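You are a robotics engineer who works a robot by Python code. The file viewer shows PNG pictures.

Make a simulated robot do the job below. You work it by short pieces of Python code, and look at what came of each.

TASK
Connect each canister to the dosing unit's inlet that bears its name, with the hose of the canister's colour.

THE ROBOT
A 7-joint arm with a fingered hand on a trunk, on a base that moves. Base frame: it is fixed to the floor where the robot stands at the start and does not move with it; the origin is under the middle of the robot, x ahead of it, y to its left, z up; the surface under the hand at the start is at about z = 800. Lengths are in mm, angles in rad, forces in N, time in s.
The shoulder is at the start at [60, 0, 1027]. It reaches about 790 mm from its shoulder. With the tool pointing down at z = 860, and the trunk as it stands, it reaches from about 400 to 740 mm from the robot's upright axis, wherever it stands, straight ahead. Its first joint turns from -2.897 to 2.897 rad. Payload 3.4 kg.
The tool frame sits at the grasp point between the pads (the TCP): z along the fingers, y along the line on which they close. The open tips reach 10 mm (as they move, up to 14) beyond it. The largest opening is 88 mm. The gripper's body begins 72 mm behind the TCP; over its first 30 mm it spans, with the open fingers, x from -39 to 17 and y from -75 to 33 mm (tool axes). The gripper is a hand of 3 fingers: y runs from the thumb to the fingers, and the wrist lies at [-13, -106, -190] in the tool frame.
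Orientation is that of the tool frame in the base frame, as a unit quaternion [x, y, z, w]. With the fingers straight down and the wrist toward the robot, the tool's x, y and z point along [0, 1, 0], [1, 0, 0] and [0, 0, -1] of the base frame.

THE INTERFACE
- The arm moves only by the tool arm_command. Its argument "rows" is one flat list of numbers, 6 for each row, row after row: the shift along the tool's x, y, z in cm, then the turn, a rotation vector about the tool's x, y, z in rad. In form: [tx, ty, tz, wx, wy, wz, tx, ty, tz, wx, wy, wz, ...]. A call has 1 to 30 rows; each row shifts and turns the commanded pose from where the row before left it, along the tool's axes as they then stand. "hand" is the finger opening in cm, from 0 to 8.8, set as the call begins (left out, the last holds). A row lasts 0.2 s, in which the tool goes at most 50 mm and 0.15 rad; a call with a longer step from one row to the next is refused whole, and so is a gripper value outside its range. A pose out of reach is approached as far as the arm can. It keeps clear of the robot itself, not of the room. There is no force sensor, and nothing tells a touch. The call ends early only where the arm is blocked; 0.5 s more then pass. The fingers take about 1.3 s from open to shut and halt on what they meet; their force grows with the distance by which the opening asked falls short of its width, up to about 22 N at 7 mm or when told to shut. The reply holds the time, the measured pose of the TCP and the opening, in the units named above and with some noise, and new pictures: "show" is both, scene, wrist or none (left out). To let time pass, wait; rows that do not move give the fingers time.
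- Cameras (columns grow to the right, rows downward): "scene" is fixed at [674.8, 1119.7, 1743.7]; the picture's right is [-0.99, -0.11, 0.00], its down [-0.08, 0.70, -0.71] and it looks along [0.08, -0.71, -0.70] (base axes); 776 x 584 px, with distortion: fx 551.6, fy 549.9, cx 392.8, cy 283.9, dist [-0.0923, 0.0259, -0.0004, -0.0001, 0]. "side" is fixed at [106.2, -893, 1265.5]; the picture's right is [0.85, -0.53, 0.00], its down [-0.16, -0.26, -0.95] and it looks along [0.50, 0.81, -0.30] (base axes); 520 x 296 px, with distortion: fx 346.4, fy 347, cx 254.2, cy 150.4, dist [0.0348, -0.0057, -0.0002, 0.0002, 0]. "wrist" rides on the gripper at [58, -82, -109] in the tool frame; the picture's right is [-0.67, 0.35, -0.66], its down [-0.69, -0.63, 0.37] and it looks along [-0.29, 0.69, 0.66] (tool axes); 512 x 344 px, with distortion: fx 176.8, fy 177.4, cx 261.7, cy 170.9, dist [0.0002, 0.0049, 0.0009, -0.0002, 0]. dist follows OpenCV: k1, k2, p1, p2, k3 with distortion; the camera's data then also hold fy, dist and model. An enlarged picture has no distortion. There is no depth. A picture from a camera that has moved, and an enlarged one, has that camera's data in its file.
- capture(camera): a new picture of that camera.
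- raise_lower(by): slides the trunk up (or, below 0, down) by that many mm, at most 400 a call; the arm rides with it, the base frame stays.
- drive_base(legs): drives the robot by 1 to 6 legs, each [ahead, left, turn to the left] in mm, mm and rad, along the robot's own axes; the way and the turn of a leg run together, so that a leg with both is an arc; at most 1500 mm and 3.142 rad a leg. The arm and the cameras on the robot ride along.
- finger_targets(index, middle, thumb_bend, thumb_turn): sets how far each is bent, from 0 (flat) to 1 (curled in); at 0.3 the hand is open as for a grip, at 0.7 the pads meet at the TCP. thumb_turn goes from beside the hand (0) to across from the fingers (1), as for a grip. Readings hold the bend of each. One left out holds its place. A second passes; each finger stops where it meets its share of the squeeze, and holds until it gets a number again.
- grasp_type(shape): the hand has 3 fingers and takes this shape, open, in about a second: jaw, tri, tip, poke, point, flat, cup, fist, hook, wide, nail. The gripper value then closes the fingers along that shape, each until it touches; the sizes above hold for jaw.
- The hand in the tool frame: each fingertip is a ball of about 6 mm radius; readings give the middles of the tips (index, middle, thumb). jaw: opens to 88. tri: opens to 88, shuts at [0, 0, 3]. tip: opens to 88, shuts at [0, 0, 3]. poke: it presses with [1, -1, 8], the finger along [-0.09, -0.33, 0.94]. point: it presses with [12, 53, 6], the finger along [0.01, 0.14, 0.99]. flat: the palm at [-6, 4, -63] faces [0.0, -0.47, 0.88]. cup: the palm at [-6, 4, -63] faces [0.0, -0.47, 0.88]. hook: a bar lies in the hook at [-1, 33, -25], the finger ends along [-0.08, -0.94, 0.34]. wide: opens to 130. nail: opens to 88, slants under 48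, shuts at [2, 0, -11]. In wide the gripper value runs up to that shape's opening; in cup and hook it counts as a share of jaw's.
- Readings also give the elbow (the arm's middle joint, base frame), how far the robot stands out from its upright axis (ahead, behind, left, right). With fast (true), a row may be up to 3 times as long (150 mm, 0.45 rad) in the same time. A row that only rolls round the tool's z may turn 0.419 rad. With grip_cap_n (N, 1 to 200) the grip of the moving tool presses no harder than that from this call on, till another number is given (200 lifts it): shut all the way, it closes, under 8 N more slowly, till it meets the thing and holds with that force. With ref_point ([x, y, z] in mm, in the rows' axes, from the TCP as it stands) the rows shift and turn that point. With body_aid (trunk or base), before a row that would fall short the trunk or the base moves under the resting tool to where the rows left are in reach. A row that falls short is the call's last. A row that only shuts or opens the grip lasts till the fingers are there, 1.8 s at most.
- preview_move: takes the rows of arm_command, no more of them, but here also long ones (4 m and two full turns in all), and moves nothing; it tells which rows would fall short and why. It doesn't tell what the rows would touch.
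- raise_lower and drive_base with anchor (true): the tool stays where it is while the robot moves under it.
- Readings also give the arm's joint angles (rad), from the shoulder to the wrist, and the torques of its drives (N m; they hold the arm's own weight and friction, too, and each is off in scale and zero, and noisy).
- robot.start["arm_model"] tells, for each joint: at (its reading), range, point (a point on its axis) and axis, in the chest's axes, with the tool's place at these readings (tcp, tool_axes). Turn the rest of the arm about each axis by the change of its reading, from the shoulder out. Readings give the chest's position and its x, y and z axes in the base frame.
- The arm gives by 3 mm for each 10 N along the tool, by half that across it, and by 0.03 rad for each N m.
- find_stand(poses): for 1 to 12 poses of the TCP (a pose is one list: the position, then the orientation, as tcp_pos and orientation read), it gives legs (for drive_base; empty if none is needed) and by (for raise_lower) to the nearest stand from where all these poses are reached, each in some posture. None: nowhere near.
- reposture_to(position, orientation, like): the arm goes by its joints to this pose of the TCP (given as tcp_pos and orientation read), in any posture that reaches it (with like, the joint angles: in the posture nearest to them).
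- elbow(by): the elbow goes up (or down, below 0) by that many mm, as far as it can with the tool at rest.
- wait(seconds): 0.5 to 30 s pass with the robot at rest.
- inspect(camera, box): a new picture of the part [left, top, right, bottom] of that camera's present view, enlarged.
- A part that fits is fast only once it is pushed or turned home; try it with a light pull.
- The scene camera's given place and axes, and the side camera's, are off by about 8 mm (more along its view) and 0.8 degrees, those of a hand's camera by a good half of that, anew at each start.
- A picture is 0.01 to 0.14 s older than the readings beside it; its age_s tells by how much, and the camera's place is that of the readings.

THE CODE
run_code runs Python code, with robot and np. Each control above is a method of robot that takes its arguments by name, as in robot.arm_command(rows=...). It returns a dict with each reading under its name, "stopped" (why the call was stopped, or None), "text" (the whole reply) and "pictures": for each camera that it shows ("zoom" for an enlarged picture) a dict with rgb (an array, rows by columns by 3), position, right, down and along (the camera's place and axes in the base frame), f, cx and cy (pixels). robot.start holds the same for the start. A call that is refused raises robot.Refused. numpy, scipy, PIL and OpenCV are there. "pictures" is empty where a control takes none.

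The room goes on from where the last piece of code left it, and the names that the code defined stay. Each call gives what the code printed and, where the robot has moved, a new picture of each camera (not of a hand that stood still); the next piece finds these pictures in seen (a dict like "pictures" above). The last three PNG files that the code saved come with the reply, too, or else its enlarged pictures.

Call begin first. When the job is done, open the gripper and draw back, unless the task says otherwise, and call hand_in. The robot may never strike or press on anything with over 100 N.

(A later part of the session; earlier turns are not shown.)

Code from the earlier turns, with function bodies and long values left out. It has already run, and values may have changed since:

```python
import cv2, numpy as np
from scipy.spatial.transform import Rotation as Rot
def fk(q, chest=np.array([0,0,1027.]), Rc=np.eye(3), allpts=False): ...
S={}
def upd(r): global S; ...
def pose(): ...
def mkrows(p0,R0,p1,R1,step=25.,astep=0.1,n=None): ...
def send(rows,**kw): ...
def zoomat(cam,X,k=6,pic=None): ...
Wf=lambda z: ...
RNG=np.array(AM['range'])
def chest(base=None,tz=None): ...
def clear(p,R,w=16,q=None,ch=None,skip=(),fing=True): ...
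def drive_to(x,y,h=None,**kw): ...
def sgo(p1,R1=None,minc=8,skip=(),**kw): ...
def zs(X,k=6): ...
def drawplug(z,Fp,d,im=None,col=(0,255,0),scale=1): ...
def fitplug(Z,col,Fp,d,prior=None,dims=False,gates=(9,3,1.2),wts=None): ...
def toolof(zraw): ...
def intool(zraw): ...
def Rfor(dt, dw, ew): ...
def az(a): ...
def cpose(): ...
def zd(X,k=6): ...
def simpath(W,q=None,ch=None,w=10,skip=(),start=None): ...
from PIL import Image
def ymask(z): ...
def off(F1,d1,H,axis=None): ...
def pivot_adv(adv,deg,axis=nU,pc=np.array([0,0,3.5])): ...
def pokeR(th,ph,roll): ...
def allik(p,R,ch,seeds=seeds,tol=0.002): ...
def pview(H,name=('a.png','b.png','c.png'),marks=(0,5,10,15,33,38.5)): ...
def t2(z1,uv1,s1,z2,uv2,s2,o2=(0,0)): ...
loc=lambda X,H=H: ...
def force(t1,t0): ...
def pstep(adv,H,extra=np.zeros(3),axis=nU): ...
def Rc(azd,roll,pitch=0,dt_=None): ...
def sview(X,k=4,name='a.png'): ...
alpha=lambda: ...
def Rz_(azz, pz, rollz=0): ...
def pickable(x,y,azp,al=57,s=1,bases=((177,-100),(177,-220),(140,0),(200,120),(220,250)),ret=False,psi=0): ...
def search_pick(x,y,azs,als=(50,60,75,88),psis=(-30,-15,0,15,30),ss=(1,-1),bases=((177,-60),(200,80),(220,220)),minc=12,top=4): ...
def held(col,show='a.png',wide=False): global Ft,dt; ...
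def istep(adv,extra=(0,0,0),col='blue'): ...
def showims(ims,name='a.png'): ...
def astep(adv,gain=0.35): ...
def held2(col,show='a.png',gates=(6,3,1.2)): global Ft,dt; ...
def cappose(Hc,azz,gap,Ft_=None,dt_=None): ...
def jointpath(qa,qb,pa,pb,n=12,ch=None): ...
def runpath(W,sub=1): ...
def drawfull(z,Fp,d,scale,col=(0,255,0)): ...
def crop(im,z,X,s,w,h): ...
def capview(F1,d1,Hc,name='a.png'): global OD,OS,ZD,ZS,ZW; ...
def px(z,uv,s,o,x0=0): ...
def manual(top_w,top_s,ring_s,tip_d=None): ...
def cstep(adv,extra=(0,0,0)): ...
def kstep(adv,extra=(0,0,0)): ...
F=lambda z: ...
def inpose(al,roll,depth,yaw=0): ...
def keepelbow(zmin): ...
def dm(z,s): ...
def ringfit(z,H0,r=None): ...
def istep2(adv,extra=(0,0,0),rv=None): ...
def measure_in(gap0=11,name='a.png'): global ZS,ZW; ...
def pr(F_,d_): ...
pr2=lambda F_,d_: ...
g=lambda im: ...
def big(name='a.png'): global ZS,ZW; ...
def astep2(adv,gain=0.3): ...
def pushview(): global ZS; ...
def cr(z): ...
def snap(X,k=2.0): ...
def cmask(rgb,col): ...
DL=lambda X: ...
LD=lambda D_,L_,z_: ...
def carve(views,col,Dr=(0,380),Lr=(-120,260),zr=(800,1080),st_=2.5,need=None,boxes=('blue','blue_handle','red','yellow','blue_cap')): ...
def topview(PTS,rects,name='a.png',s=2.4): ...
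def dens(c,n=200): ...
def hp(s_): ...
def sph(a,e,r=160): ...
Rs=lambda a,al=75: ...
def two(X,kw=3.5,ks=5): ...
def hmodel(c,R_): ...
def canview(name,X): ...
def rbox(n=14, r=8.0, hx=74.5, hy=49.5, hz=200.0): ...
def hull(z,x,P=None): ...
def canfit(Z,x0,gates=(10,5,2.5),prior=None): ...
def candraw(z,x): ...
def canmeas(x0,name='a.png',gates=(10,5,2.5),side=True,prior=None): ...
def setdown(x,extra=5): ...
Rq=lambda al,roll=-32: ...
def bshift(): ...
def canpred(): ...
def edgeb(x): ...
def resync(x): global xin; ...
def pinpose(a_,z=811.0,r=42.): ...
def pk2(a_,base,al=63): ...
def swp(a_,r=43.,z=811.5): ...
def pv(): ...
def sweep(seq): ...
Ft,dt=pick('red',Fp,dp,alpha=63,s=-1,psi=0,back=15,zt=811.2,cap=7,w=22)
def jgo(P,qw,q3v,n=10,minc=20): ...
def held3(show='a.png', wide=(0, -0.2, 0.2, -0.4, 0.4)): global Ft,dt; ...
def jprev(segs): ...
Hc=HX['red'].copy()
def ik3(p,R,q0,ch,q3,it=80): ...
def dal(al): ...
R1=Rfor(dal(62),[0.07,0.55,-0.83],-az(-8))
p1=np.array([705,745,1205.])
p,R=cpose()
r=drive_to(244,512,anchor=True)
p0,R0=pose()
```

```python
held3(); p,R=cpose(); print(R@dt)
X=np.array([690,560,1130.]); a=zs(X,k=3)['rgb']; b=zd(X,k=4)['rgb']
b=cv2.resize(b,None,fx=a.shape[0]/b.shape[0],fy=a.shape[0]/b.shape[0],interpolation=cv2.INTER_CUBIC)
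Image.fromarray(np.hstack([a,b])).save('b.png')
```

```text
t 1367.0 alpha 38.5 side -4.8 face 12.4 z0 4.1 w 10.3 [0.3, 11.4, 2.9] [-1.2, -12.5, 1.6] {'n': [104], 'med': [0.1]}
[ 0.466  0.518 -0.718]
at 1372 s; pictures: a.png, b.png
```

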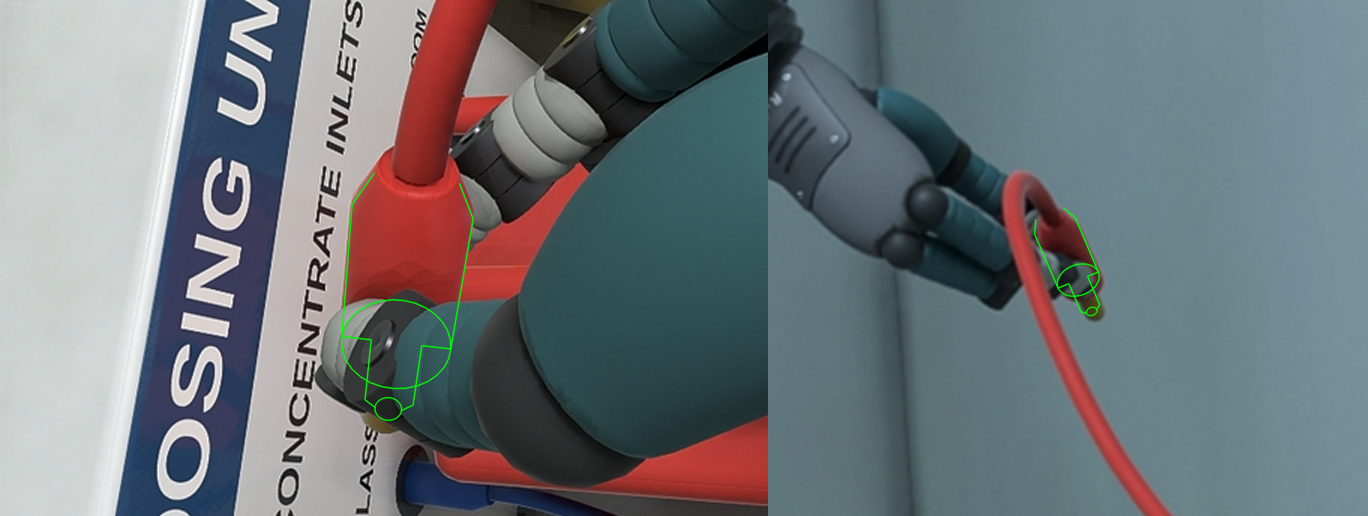

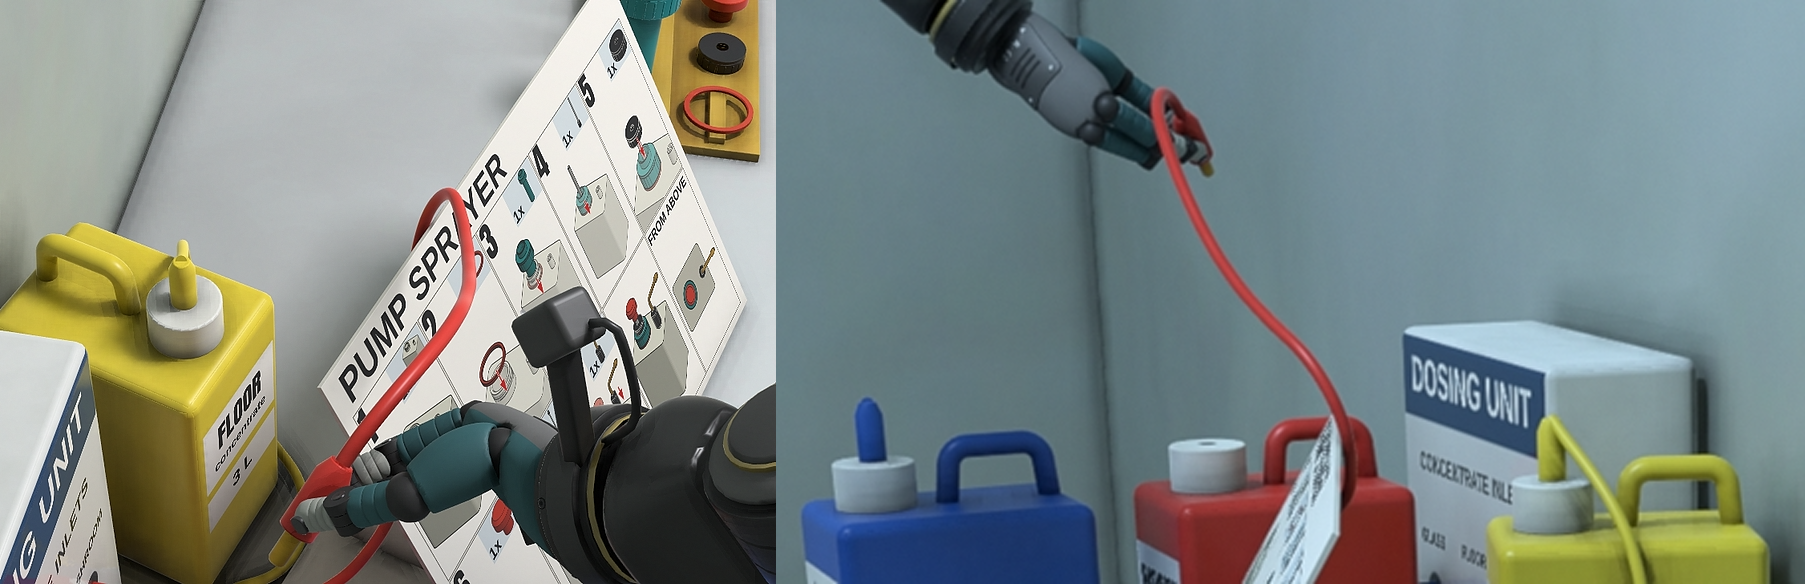

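```python
p0,R0=pose(); q0=np.array(S['joint angles']); print(R0[:,1])
for ang in (25,40,55):
  for roll in (0,15):
    R_=R0@Rot.from_euler('y',-ang,degrees=True).as_matrix()
    R_=Rot.from_euler('x',roll,degrees=True).as_matrix()@R_
    p_=np.array([715,745,1200.])
    print(ang,roll,'z',np.round(R_[:,2],2),'d',np.round(R_@dt,2))
    for q3 in (0.17,0.8):
        q,e=ik3(p_,R_,q0,chest(),q3); print('   ',np.round(q,2),round(e,3),clear(p_,R_,w=11,q=q)[0])
```

```text
[-0.114 -0.826 -0.552]
25 0 z [ 0.65  0.36 -0.67] d [ 0.05  0.62 -0.78]
    [-0.67  0.16  0.17  1.48 -0.52  1.33 -3.37] 0.0 (145, 'red_handle', 'f4')
    [-0.13  0.21  0.8   1.48 -0.66  1.38 -3.29] 0.0 (145, 'red_handle', 'f4')
25 15 z [ 0.65  0.52 -0.55] d [ 0.05  0.8  -0.6 ]
    [-0.55  0.04  0.17  1.61 -0.29  1.1  -3.42] 0.0 (142, 'red_handle', 'f4')
    [ 0.05  0.06  0.8   1.61 -0.34  1.11 -3.39] 0.0 (142, 'red_handle', 'f4')
40 0 z [ 0.44  0.46 -0.77] d [-0.2   0.63 -0.75]
    [-0.58  0.24  0.17  1.3  -0.32  1.46 -3.69] 0.0 (148, 'red_handle', 'f1')
    [-0.1   0.31  0.8   1.3  -0.52  1.51 -3.58] 0.0 (148, 'red_handle', 'f1')
40 15 z [ 0.44  0.64 -0.63] d [-0.2   0.8  -0.56]
    [-0.45  0.12  0.17  1.47 -0.06  1.25 -3.78] 0.0 (144, 'red_handle', 'f4')
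    [ 0.1   0.16  0.8   1.47 -0.18  1.26 -3.71] 0.0 (144, 'red_handle', 'f4')
55 0 z [ 0.19  0.53 -0.83] d [-0.45  0.6  -0.66]
    [-0.51  0.4   0.17  1.05 -0.18  1.67 -3.95] 0.0 (149, 'red_handle', 'f0')
    [-0.13  0.48  0.8   1.05 -0.46  1.72 -3.8 ] 0.0 (149, 'red_handle', 'f0')
55 15 z [ 0.19  0.72 -0.66] d [-0.45  0.75 -0.48]
    [-0.38  0.27  0.17  1.26  0.09  1.46 -4.05] 0.0 (146, 'red_handle', 'f4')
    [ 0.09  0.34  0.8   1.26 -0.13  1.47 -3.92] 0.0 (146, 'red_handle', 'f4')
at 1372 s; pictures: none, as the robot has not moved
```

```python
Rh=Rfor(dal(90),az(78)*np.cos(0.15)+np.array([0,0,np.sin(0.15)]),-az(-12)); ph=np.array([725,800,1270.])
print(np.round(Rh,2)); simpath([(ph,Rh)])
sgo(ph,Rh,step=14,astep=0.08); print(S['joint angles'])
held3(wide=(0,-.2,-.4,-.6,.2)); p,R=cpose(); print(R@dt)
```

```text
[[-0.21  0.03  0.98]
 [-0.97  0.15 -0.21]
 [-0.15 -0.99 -0.  ]]
[ 725.  800. 1270.] [-0.91  0.21  0.15  1.42 -0.92  1.13 -1.65] elbow [ 360.  580. 1361.] (150, 'red_handle', 'f4') 0.001
path clearance (151, 'red_handle', 'f4', np.float64(0.08)) ik 0.0 [-0.91  0.21  0.15  1.42 -0.92  1.13 -1.65]
[-0.895, 0.208, 0.159, 1.428, -0.925, 1.124, -1.653]
t 1378.6 alpha 40.4 side -0.6 face 12.1 z0 4.2 w 10.2 [0.3, 11.4, 2.9] [-1.2, -12.5, 1.6] {'n': [95], 'med': [0.07]}
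[0.876 0.469 0.112]
at 1380 s; pictures: scene, wrist, side, a.png
```

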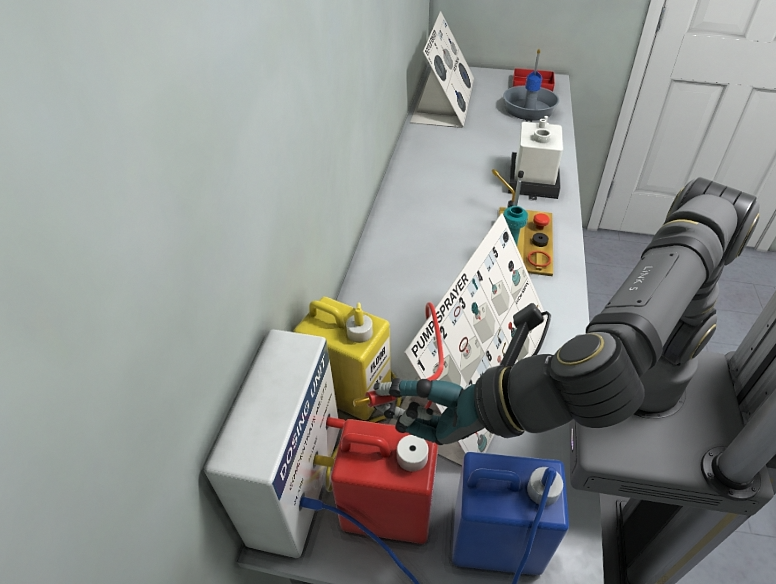

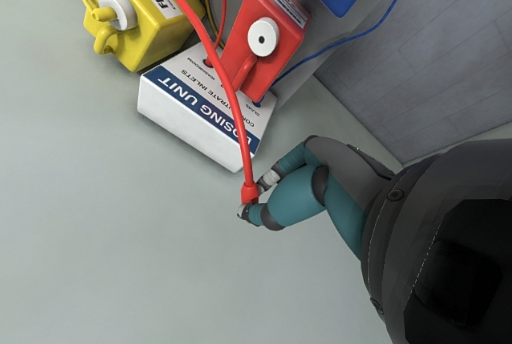

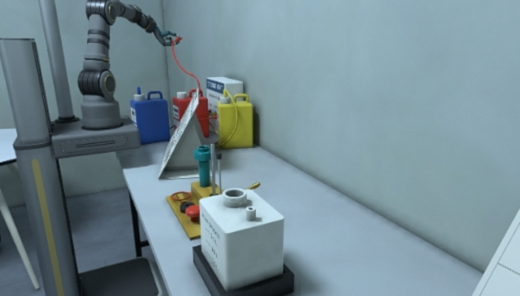

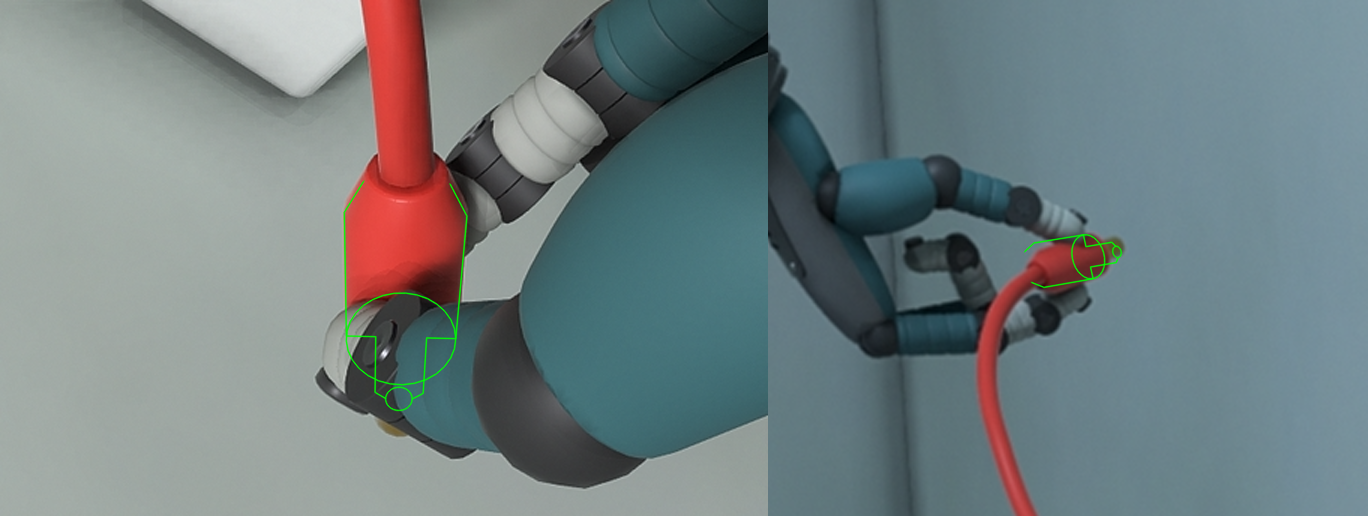

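```python
def held4(show='a.png',wide=(0,-.2,.2,-.4,.4),sides=(0,-.2),wd=3,use_scene=False):
    global Ft,dt
    if S['width']<4: raise RuntimeError('plug lost')
    y0=0.5*(S['fingertips'][0][1]+S['fingertips'][2][1]); c=np.array([0,y0,3.3]); a0=12.0
    pic=robot.capture(camera='wrist')['pictures']['wrist']; p,R=toolof(pic)
    zt=intool(zoomat('wrist',p+R@np.array([5,0,3.]),k=4.5,pic=Wf(pic)))
    def pr(F_,d_):
        e=(F_-c); ax=e@d_; e=e-ax*d_
        return [e[1]*3,d_[1]*wd,e[0]*0.5,e[2]*0.5,(ax-a0)*0.3]
    best=None; al0=np.arctan2(dt[0],dt[2])
    for da in wide:
      for sd in sides:
        d0=np.array([np.sin(al0+da)*np.cos(sd),np.sin(sd),np.cos(al0+da)*np.cos(sd)])
        try: F1,d1,i1=fitplug([zt],'red',c+a0*d0,d0,gates=(5,1.5),prior=pr)
        except Exception as ex: continue
        sc_=i1['n'][0]-300*i1['med'][0]-10*max(0,abs((F1-c)@d1-a0)-1.5)
        if best is None or sc_>best[0]: best=(sc_,F1,d1,i1)
    _,Ft,dt,i1=best
    e=Ft-c; e=e-(e@dt)*dt
    print('t',S['clock'],'alpha %.1f side %.1f face %.1f off'%(np.degrees(np.arctan2(-dt[0],dt[2])),np.degrees(np.arcsin(dt[1])),(Ft-c)@dt),np.round(e,1),'w',S['width'],S['fingertips'][0],S['fingertips'][2],i1,'dw',np.round(R@dt,2))
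    if show:
        Fw,dw=p+R@Ft,R@dt; zd_=zd(Fw-10*dw,k=6); b,_=crop(drawplug(zd_,Fw,dw,scale=2.2),zd_,Fw-10*dw,2.2,600,516)
        Image.fromarray(np.hstack([drawplug(zt,Ft,dt,scale=1.5)[:516],b])).save(show)
upd(robot.wait(seconds=4)); held4()
```

```text
t 1384.2 alpha 46.1 side -0.3 face 12.6 off [0.2 0.  0.2] w 10.4 [0.3, 11.4, 2.9] [-1.2, -12.5, 1.6] {'n': [97], 'med': [0.04]} dw [0.82 0.55 0.12]
at 1387 s; pictures: scene, wrist, side, a.png
```

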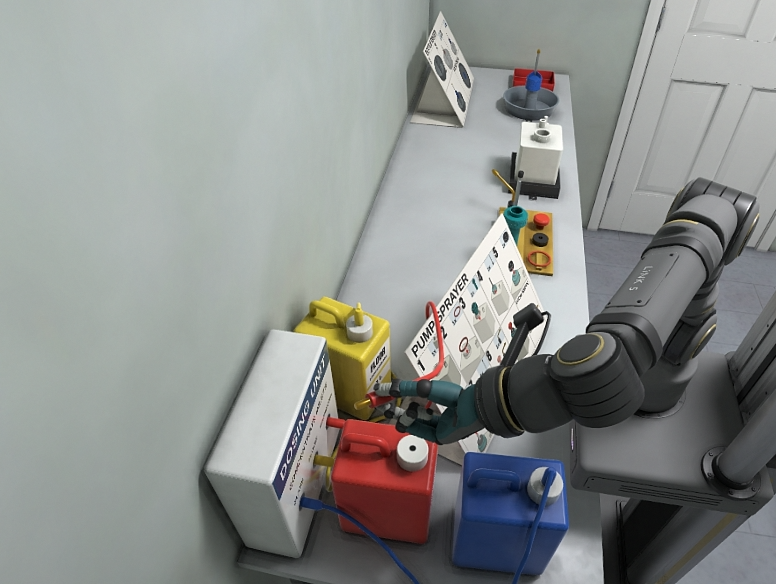

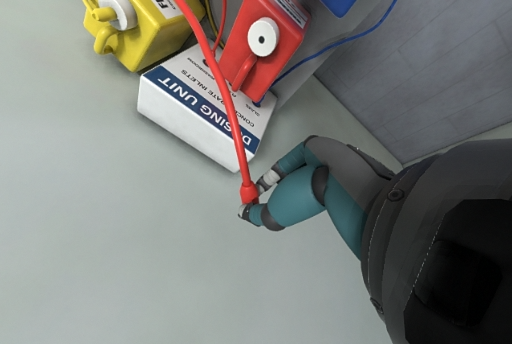

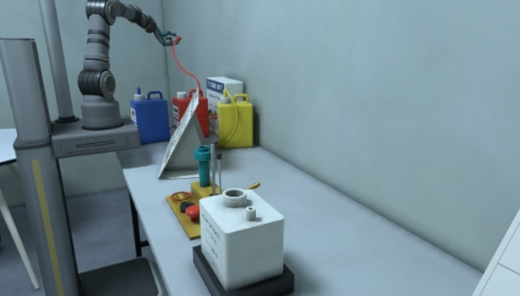

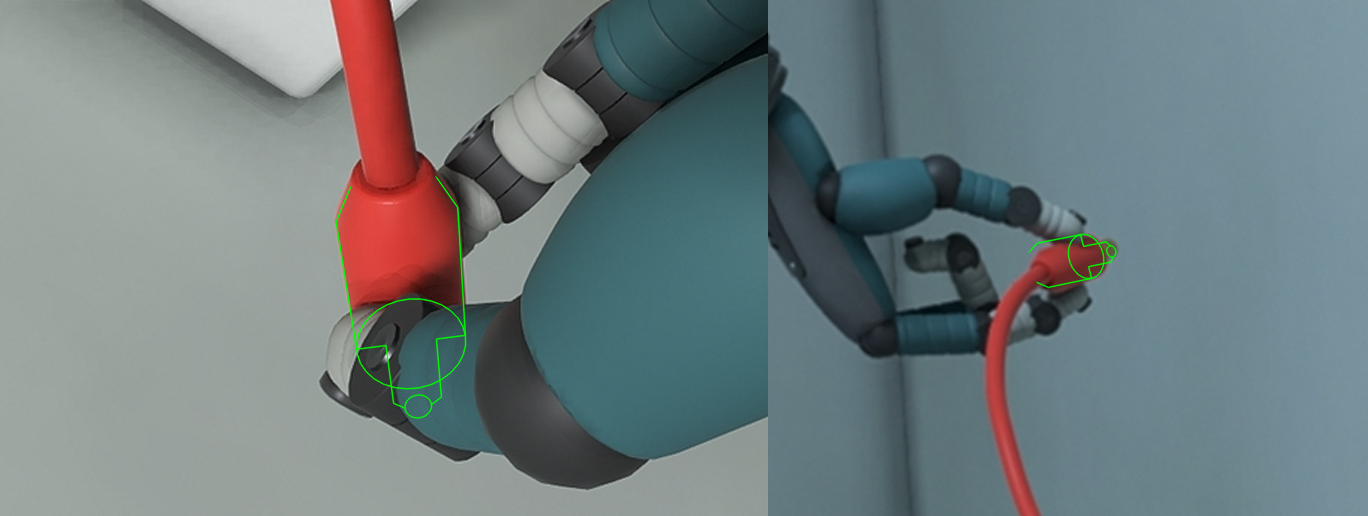

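```python
Rh=Rfor(dal(90),az(72)*np.cos(0.75)+np.array([0,0,np.sin(0.75)]),-az(-25)); ph=np.array([710,780,1330.])
print(np.round(Rh,2)); simpath([(ph,Rh)])
sgo(ph,Rh,step=14,astep=0.08); print(S['joint angles'])
upd(robot.wait(seconds=5)); held4()
```

```text
[[-0.23  0.29  0.93]
 [-0.7   0.62 -0.36]
 [-0.68 -0.73  0.06]]
[ 710.  780. 1330.] [-0.9  -0.01  0.14  1.59 -1.06  0.91 -1.05] elbow [ 323.  540. 1374.] (206, 'blue_handle', 'h0') 0.001
path clearance (207, 'blue_handle', 'h0', np.float64(0.08)) ik 0.0008 [-0.9  -0.01  0.14  1.59 -1.06  0.91 -1.05]
[-0.88, -0.01, 0.143, 1.592, -1.056, 0.906, -1.063]
t 1393.8 alpha 53.1 side 1.1 face 12.2 off [0.3 0.  0.4] w 10.5 [0.3, 11.4, 2.9] [-1.2, -12.5, 1.6] {'n': [95], 'med': [0.1]} dw [0.75 0.35 0.57]
at 1394 s; pictures: scene, wrist, side, a.png
```

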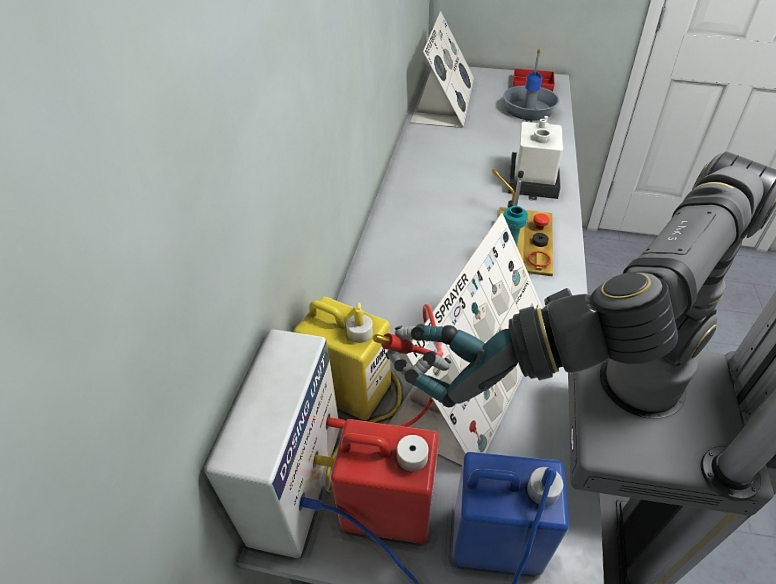

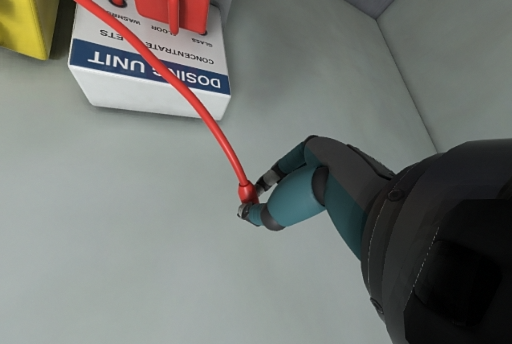

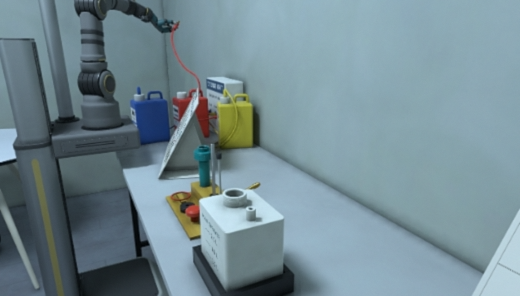

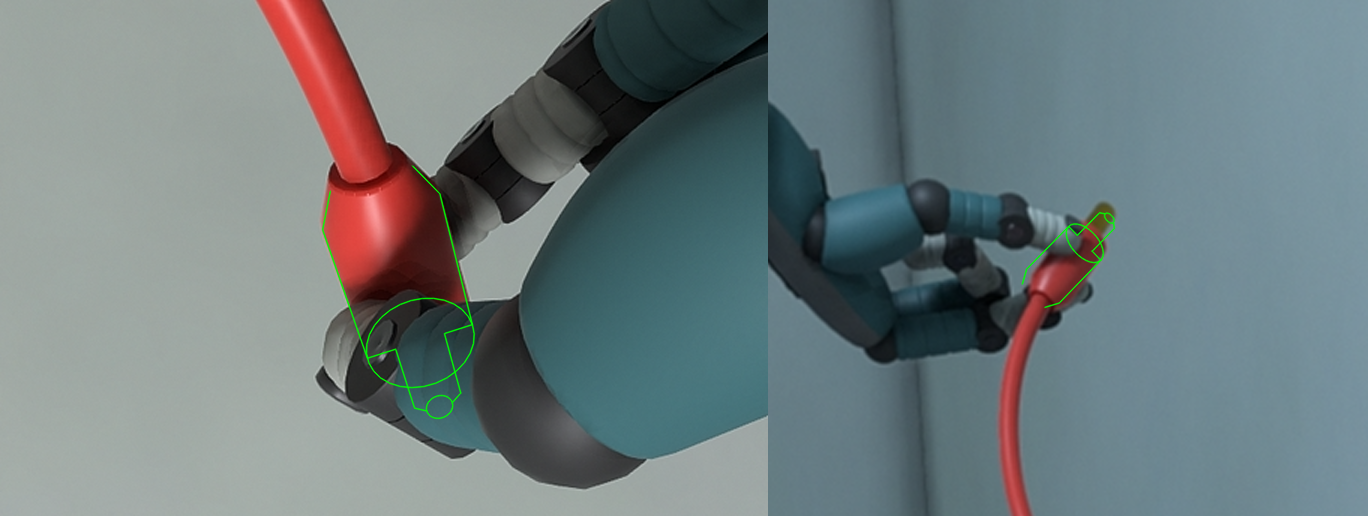

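```python
p,R=cpose(); Fw,dw=p+R@Ft,R@dt
ZS=zs(Fw-5*dw); ZD=zd(Fw-5*dw,k=6)
b,OS=crop(drawplug(ZS,Fw,dw,scale=1.5),ZS,Fw-8*dw,1.5,700,600); c,OD=crop(drawplug(ZD,Fw,dw,scale=4),ZD,Fw-8*dw,4,700,600)
Image.fromarray(np.hstack([b,c])).save('a.png')
```

```text
at 1394 s; pictures: a.png
```

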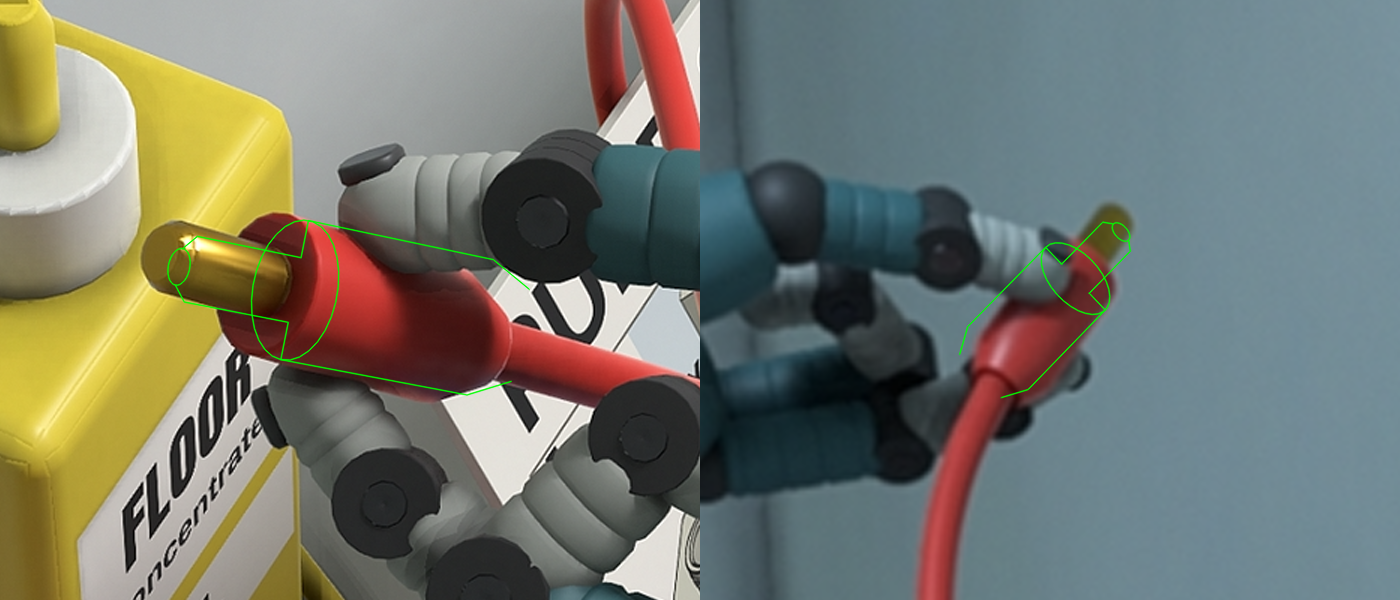

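```python
def held5(show='a.png',views='wsd',g=(7,3,1.2)):
    global Ft,dt
    if S['width']<4: raise RuntimeError('plug lost')
    pic=robot.capture(camera='wrist')['pictures']['wrist']; p,R=toolof(pic); Fw,dw=p+R@Ft,R@dt
    Z=dict(w=Wf(zoomat('wrist',p+R@np.array([5,0,3.]),k=4.5,pic=Wf(pic))))
    if 's' in views: Z['s']=zs(Fw-5*dw)
    if 'd' in views: Z['d']=zd(Fw-5*dw,k=6)
    y0=0.5*(S['fingertips'][0][1]+S['fingertips'][2][1]); c=p+R@np.array([0,y0,3.3]); fits={}
    for it in range(2):
        N=[]
        for k,z in Z.items():
            o=np.array(z['position'],float); best=None
            st=[(Fw,dw)] if it else [(c+12*d_,d_) for d_ in (R@Rot.from_euler('y',a).apply(dt) for a in (0,-.2,.2))]
            for F0,d0 in st:
                v=(F0-o)/np.linalg.norm(F0-o)
                pr=lambda F_,d_:[((F_-F0)@v)*1.0,((d_-d0)@v)*30,((F_-F0)@d0)*0.1]
                try: F1,d1,i1=fitplug([z],'red',F0,d0,gates=g,prior=pr)
                except Exception as ex: continue
                sc_=i1['n'][0]-100*i1['med'][0]
                if best is None or sc_>best[0]: best=(sc_,F1,d1,i1)
            if best is None: continue
            fits[k]=best; n=np.cross(best[1]-o,best[2]); N.append(n/np.linalg.norm(n)*dict(w=1,s=1,d=.7)[k])
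        N=np.array(N); d=np.linalg.lstsq(np.vstack([N,0.05*np.eye(3)]),np.r_[np.zeros(len(N)),0.05*dw],rcond=None)[0]; d/=np.linalg.norm(d)
        F0=c+12*d
        def pr(F_,d_):
            e=F_-c; e=R.T@(e-(e@d_)*d_); return list((d_-d)*100)+[e[1]*3,e[0]*.5,e[2]*.5]
        Fw,dw,i1=fitplug([Z['w']],'red',F0,d,gates=(5,1.5),prior=pr)
    Ft,dt=R.T@(Fw-p),R.T@dw; e=R.T@(Fw-c); e=e-(e@dt)*dt
    print('t',S['clock'],'alpha %.1f side %.1f face %.1f off'%(np.degrees(np.arctan2(-dt[0],dt[2])),np.degrees(np.arcsin(dt[1])),(Fw-c)@dw),np.round(e,1),'w',S['width'],'res',np.round(N@dw,3),{k:(v[3]['n'],v[3]['med']) for k,v in fits.items()},'dw',np.round(dw,2))
    if show:
        out=[crop(drawplug(z,Fw,dw,scale=s_),z,Fw-8*dw,s_,560,516)[0] for z,s_ in ((Z[k],dict(w=1.5,s=1.5,d=3)[k]) for k in Z)]
        Image.fromarray(np.hstack(out)).save(show)
    return Fw,dw,p,R
upd(robot.wait(seconds=8)); _=held5()
```

```text
t 1402.0 alpha 61.8 side -2.4 face 13.8 off [0.1 0.  0.3] w 10.4 res [-0.01   0.012  0.01 ] {'w': ([90], [0.09]), 's': ([120], [0.19]), 'd': ([34], [0.22])} dw [0.63 0.42 0.66]
at 1402 s; pictures: scene, wrist, side, a.png
```

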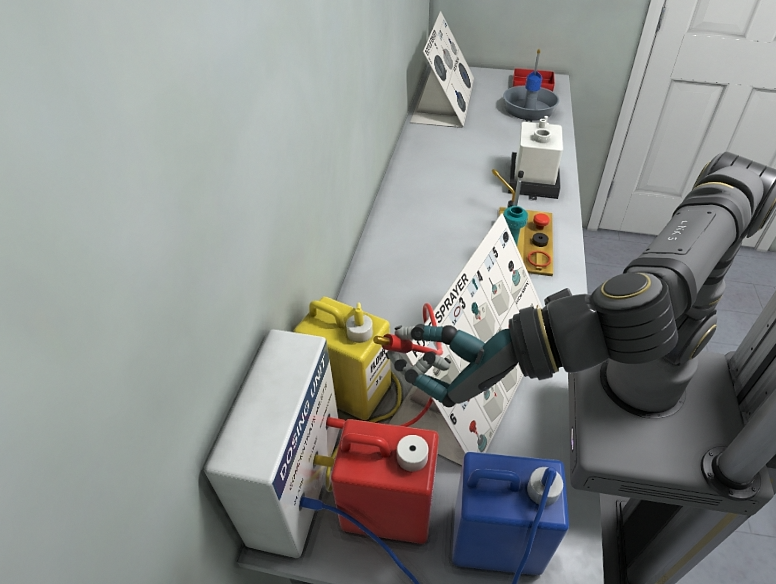

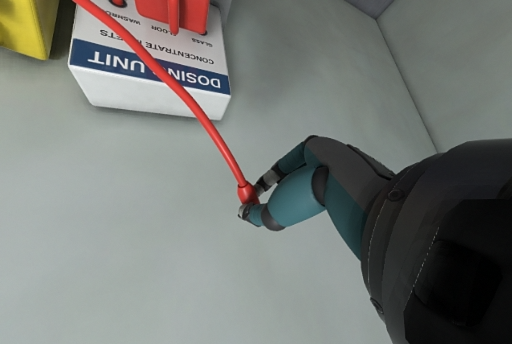

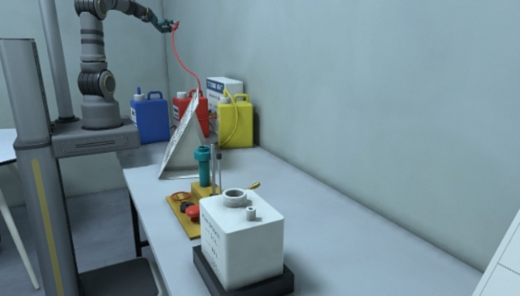

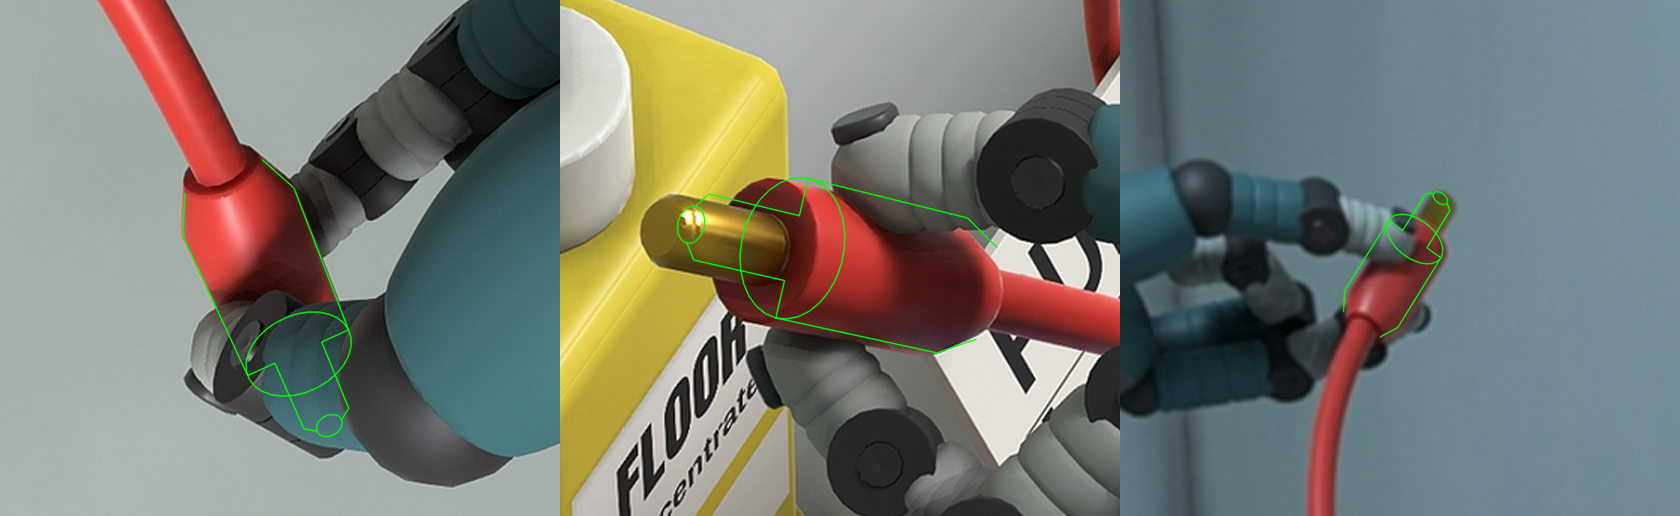

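```python
p0,R0=pose(); Rh=R0@Rot.from_euler('y',18,degrees=True).as_matrix(); print(np.round(Rh@dt,2))
sgo(p0+[0,0,10],Rh,step=14,astep=0.08); print(S['joint angles'])
upd(robot.wait(seconds=7)); _=held5()
Fn=lambda al:np.array([0,-.6,3.5])+13*dal(al)
Ra=Rfor(dal(75),az(80),-az(-10)); pa=np.array([715,770,1270.])
Rb=Rfor(dal(68),[0.05,0.6,-0.8],-az(-10)); pb=np.array([705,745,1190.])
pc,Rc=cappose(Hc,-8,30,Fn(60),dal(60))
simpath([(pa,Ra),(pb,Rb),(pc,Rc)],skip=('red_cap',))
```

```text
[0.82 0.19 0.54]
path clearance (219, 'blue', 'upper', np.float64(0.08)) ik 0.0008 [-0.9   0.22  0.16  1.16 -0.89  1.28 -1.1 ]
[-0.899, 0.213, 0.162, 1.162, -0.883, 1.271, -1.11]
t 1410.2 alpha 74.9 side -2.4 face 13.6 off [ 0.1 -0.   0.5] w 10.4 res [-0.007  0.009  0.007] {'w': ([88], [0.11]), 's': ([130], [0.13]), 'd': ([37], [0.23])} dw [0.68 0.36 0.63]
[ 715.  770. 1270.] [-0.81 -0.05  0.13  1.72 -0.79  0.88 -2.04] elbow [ 318.  532. 1375.] (189, 'blue_handle', 'h0') 0.001
[ 705.  745. 1190.] [-0.86  0.16  0.17  1.69 -0.95  1.32 -2.61] elbow [ 355.  571. 1364.] (132, 'red_handle', 'f4') 0.001
[ 695.  721. 1087.] [-0.93  0.45  0.15  1.78 -1.15  1.54 -2.77] elbow [ 397.  624. 1333.] (50, 'red_handle', 'f1') 0.0
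at 1410 s; pictures: scene, wrist, side, a.png
```

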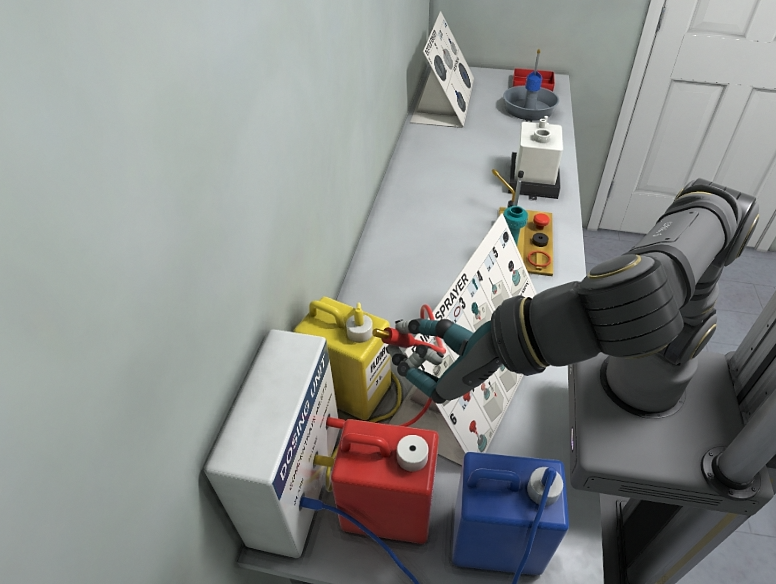

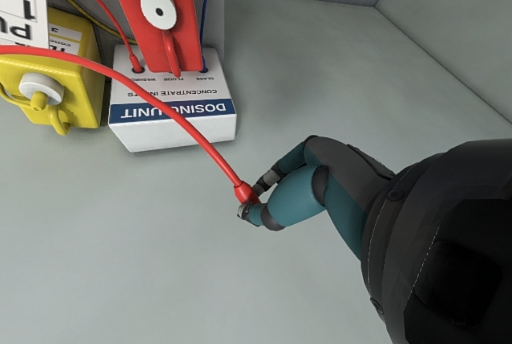

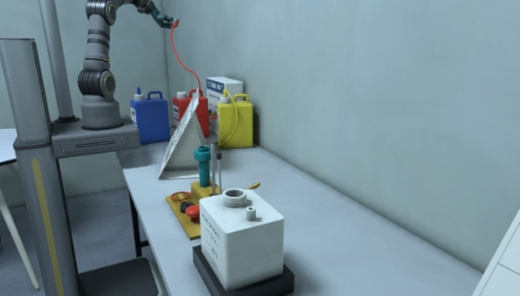

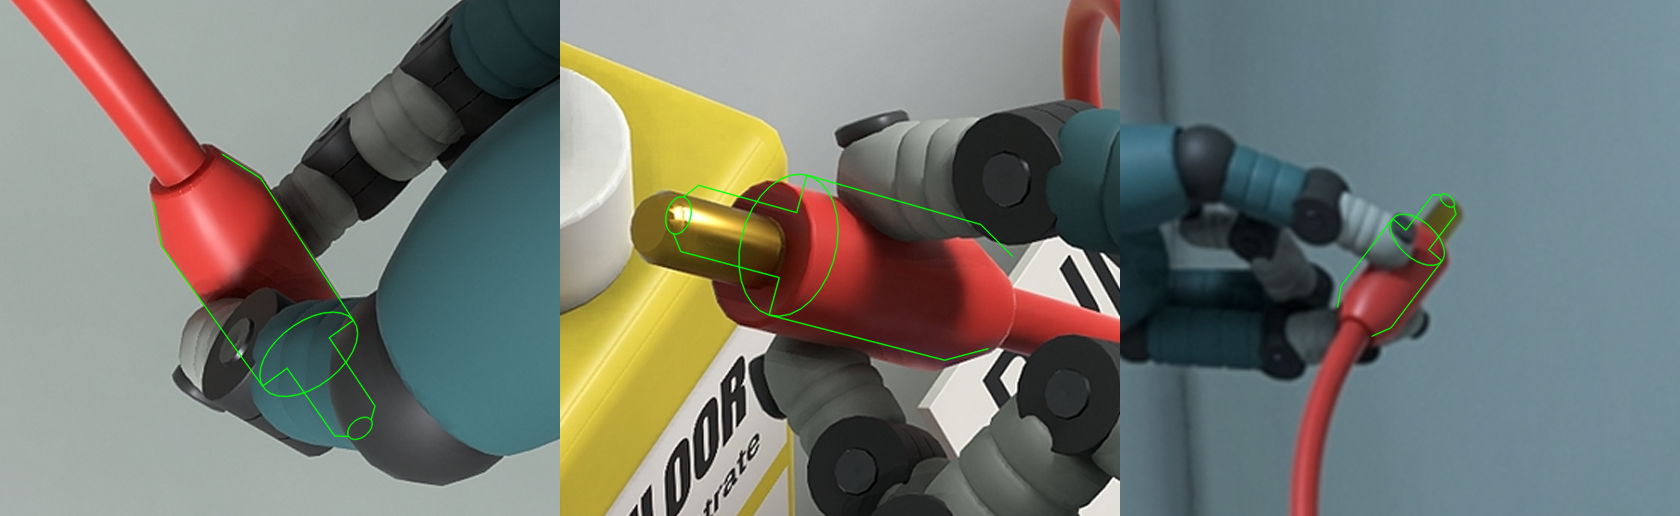

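```python
p0,R0=pose(); rows=[]
for p_,R_ in [(pa,Ra),(pb,Rb),(pc,Rc)]:
    rows+=mkrows(p0,R0,p_,R_,step=18,astep=0.11); p0,R0=p_,R_
print(len(rows))
r=send(rows); print(r['stopped'],S['tcp_pos'],S['joint angles'],S['width'])
F1,d1,p,R=held5(); off(F1,d1,Hc,axis=1)
```

```text
25
None [693.2, 720.8, 1088.1] [-0.941, 0.447, 0.131, 1.775, -1.136, 1.546, -2.775] 10.4
t 1415.8 alpha 70.4 side -11.8 face 20.5 off [-0. -0. -0.] w 10.4 res [-0.079  0.1    0.038] {'w': ([81], [0.39]), 's': ([69], [0.14]), 'd': ([48], [0.4])} dw [-0.15  0.23 -0.96]
tip: depth -25.7 dx -8.0 dy 7.9 | dir -0.149 0.226
at 1416 s; pictures: scene, wrist, side, a.png
```

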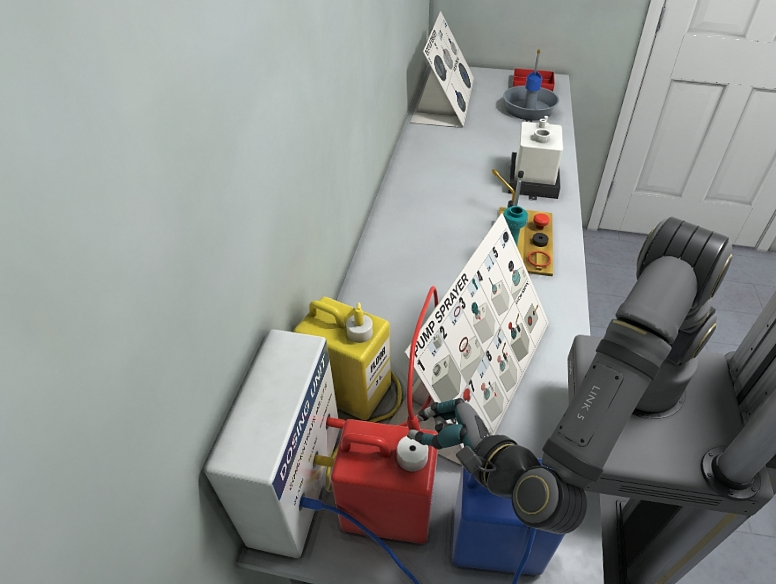

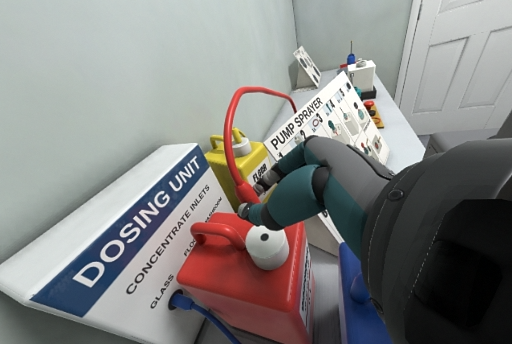

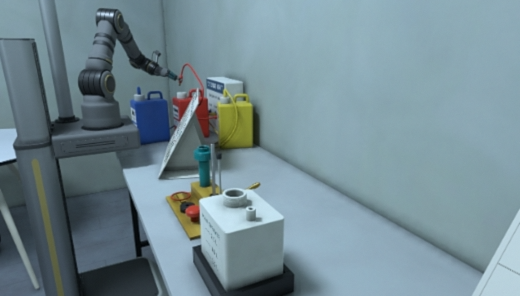

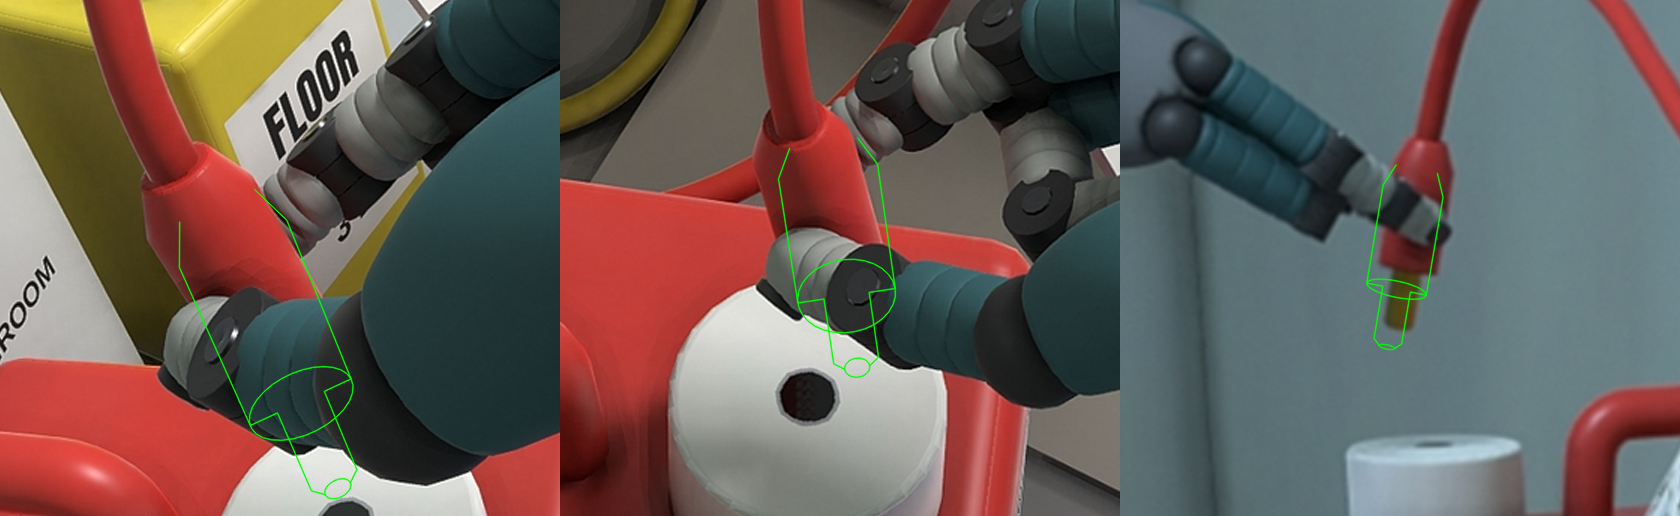

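```python
dt=dal(72); Ft=np.array([0,-.6,3.5])+13.3*dt
held3(wide=(0,-.1,.1)); p,R=cpose(); F1,d1=p+R@Ft,R@dt; off(F1,d1,Hc,axis=1)
capview(F1,d1,Hc,'b.png'); print(S['clock'])
```

```text
t 1415.8 alpha 67.3 side -0.1 face 14.1 z0 3.5 w 10.4 [0.3, 11.4, 2.9] [1.3, -12.0, 1.8] {'n': [74], 'med': [0.22]}
tip: depth -31.0 dx -6.3 dy 0.2 | dir -0.130 0.017
1415.8
at 1416 s; pictures: a.png, b.png
```

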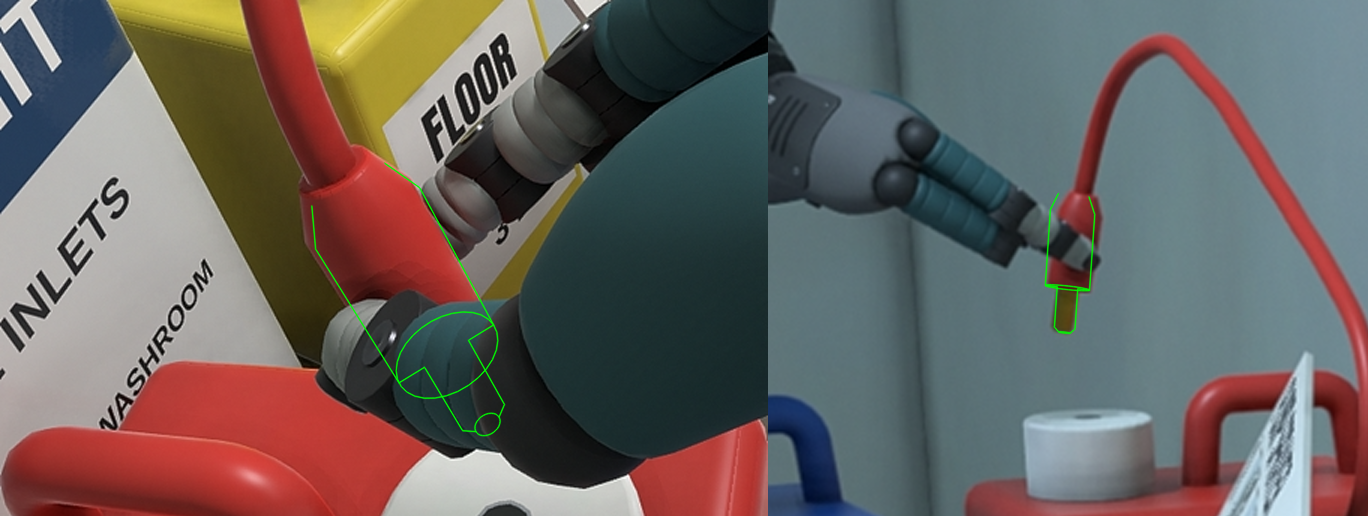

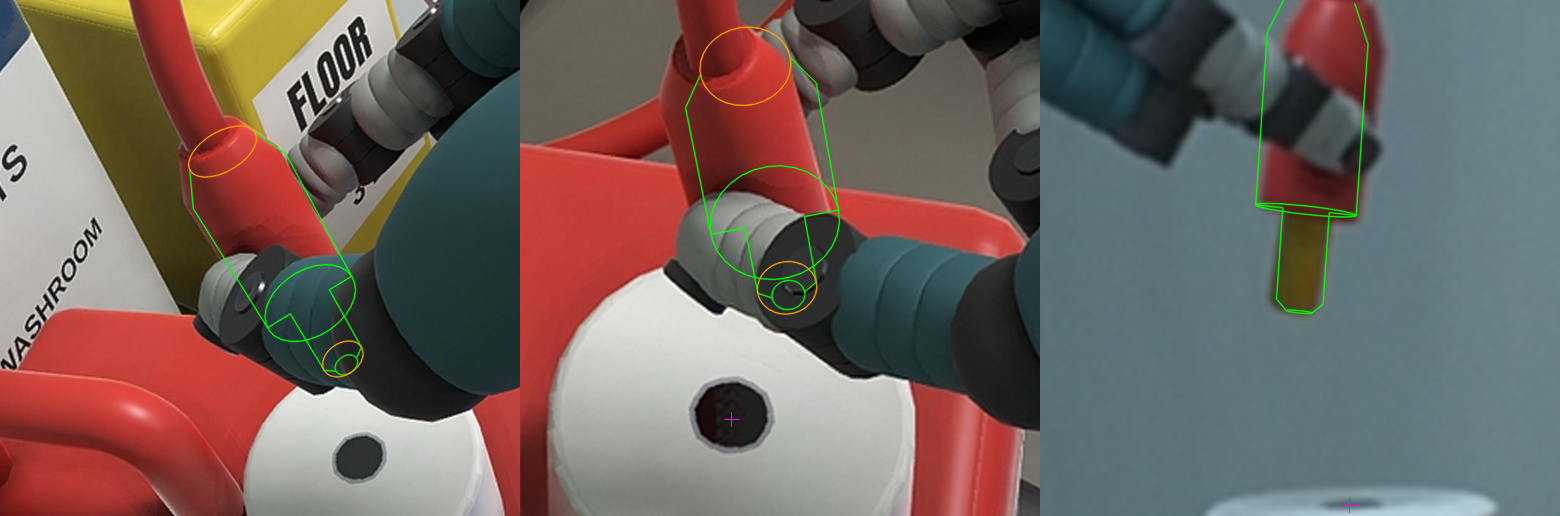

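```python
def look(al=None,side=0,face=13.5,name='a.png'):
    global Ft,dt
    if al is not None:
        dt=dal(al)*np.cos(np.radians(side))+np.array([0,np.sin(np.radians(side)),0]); y0=0.5*(S['fingertips'][0][1]+S['fingertips'][2][1]); Ft=np.array([0,y0,3.8])+face*dt
    p,R=cpose(); F1,d1=p+R@Ft,R@dt; off(F1,d1,Hc,axis=1); capview(F1,d1,Hc,name); return F1,d1
upd(robot.wait(seconds=2)); F1,d1=look(72); print(S['clock'])
```

```text
tip: depth -31.7 dx -8.5 dy 0.7 | dir -0.209 0.029
1417.8
at 1418 s; pictures: scene, wrist, side, a.png
```

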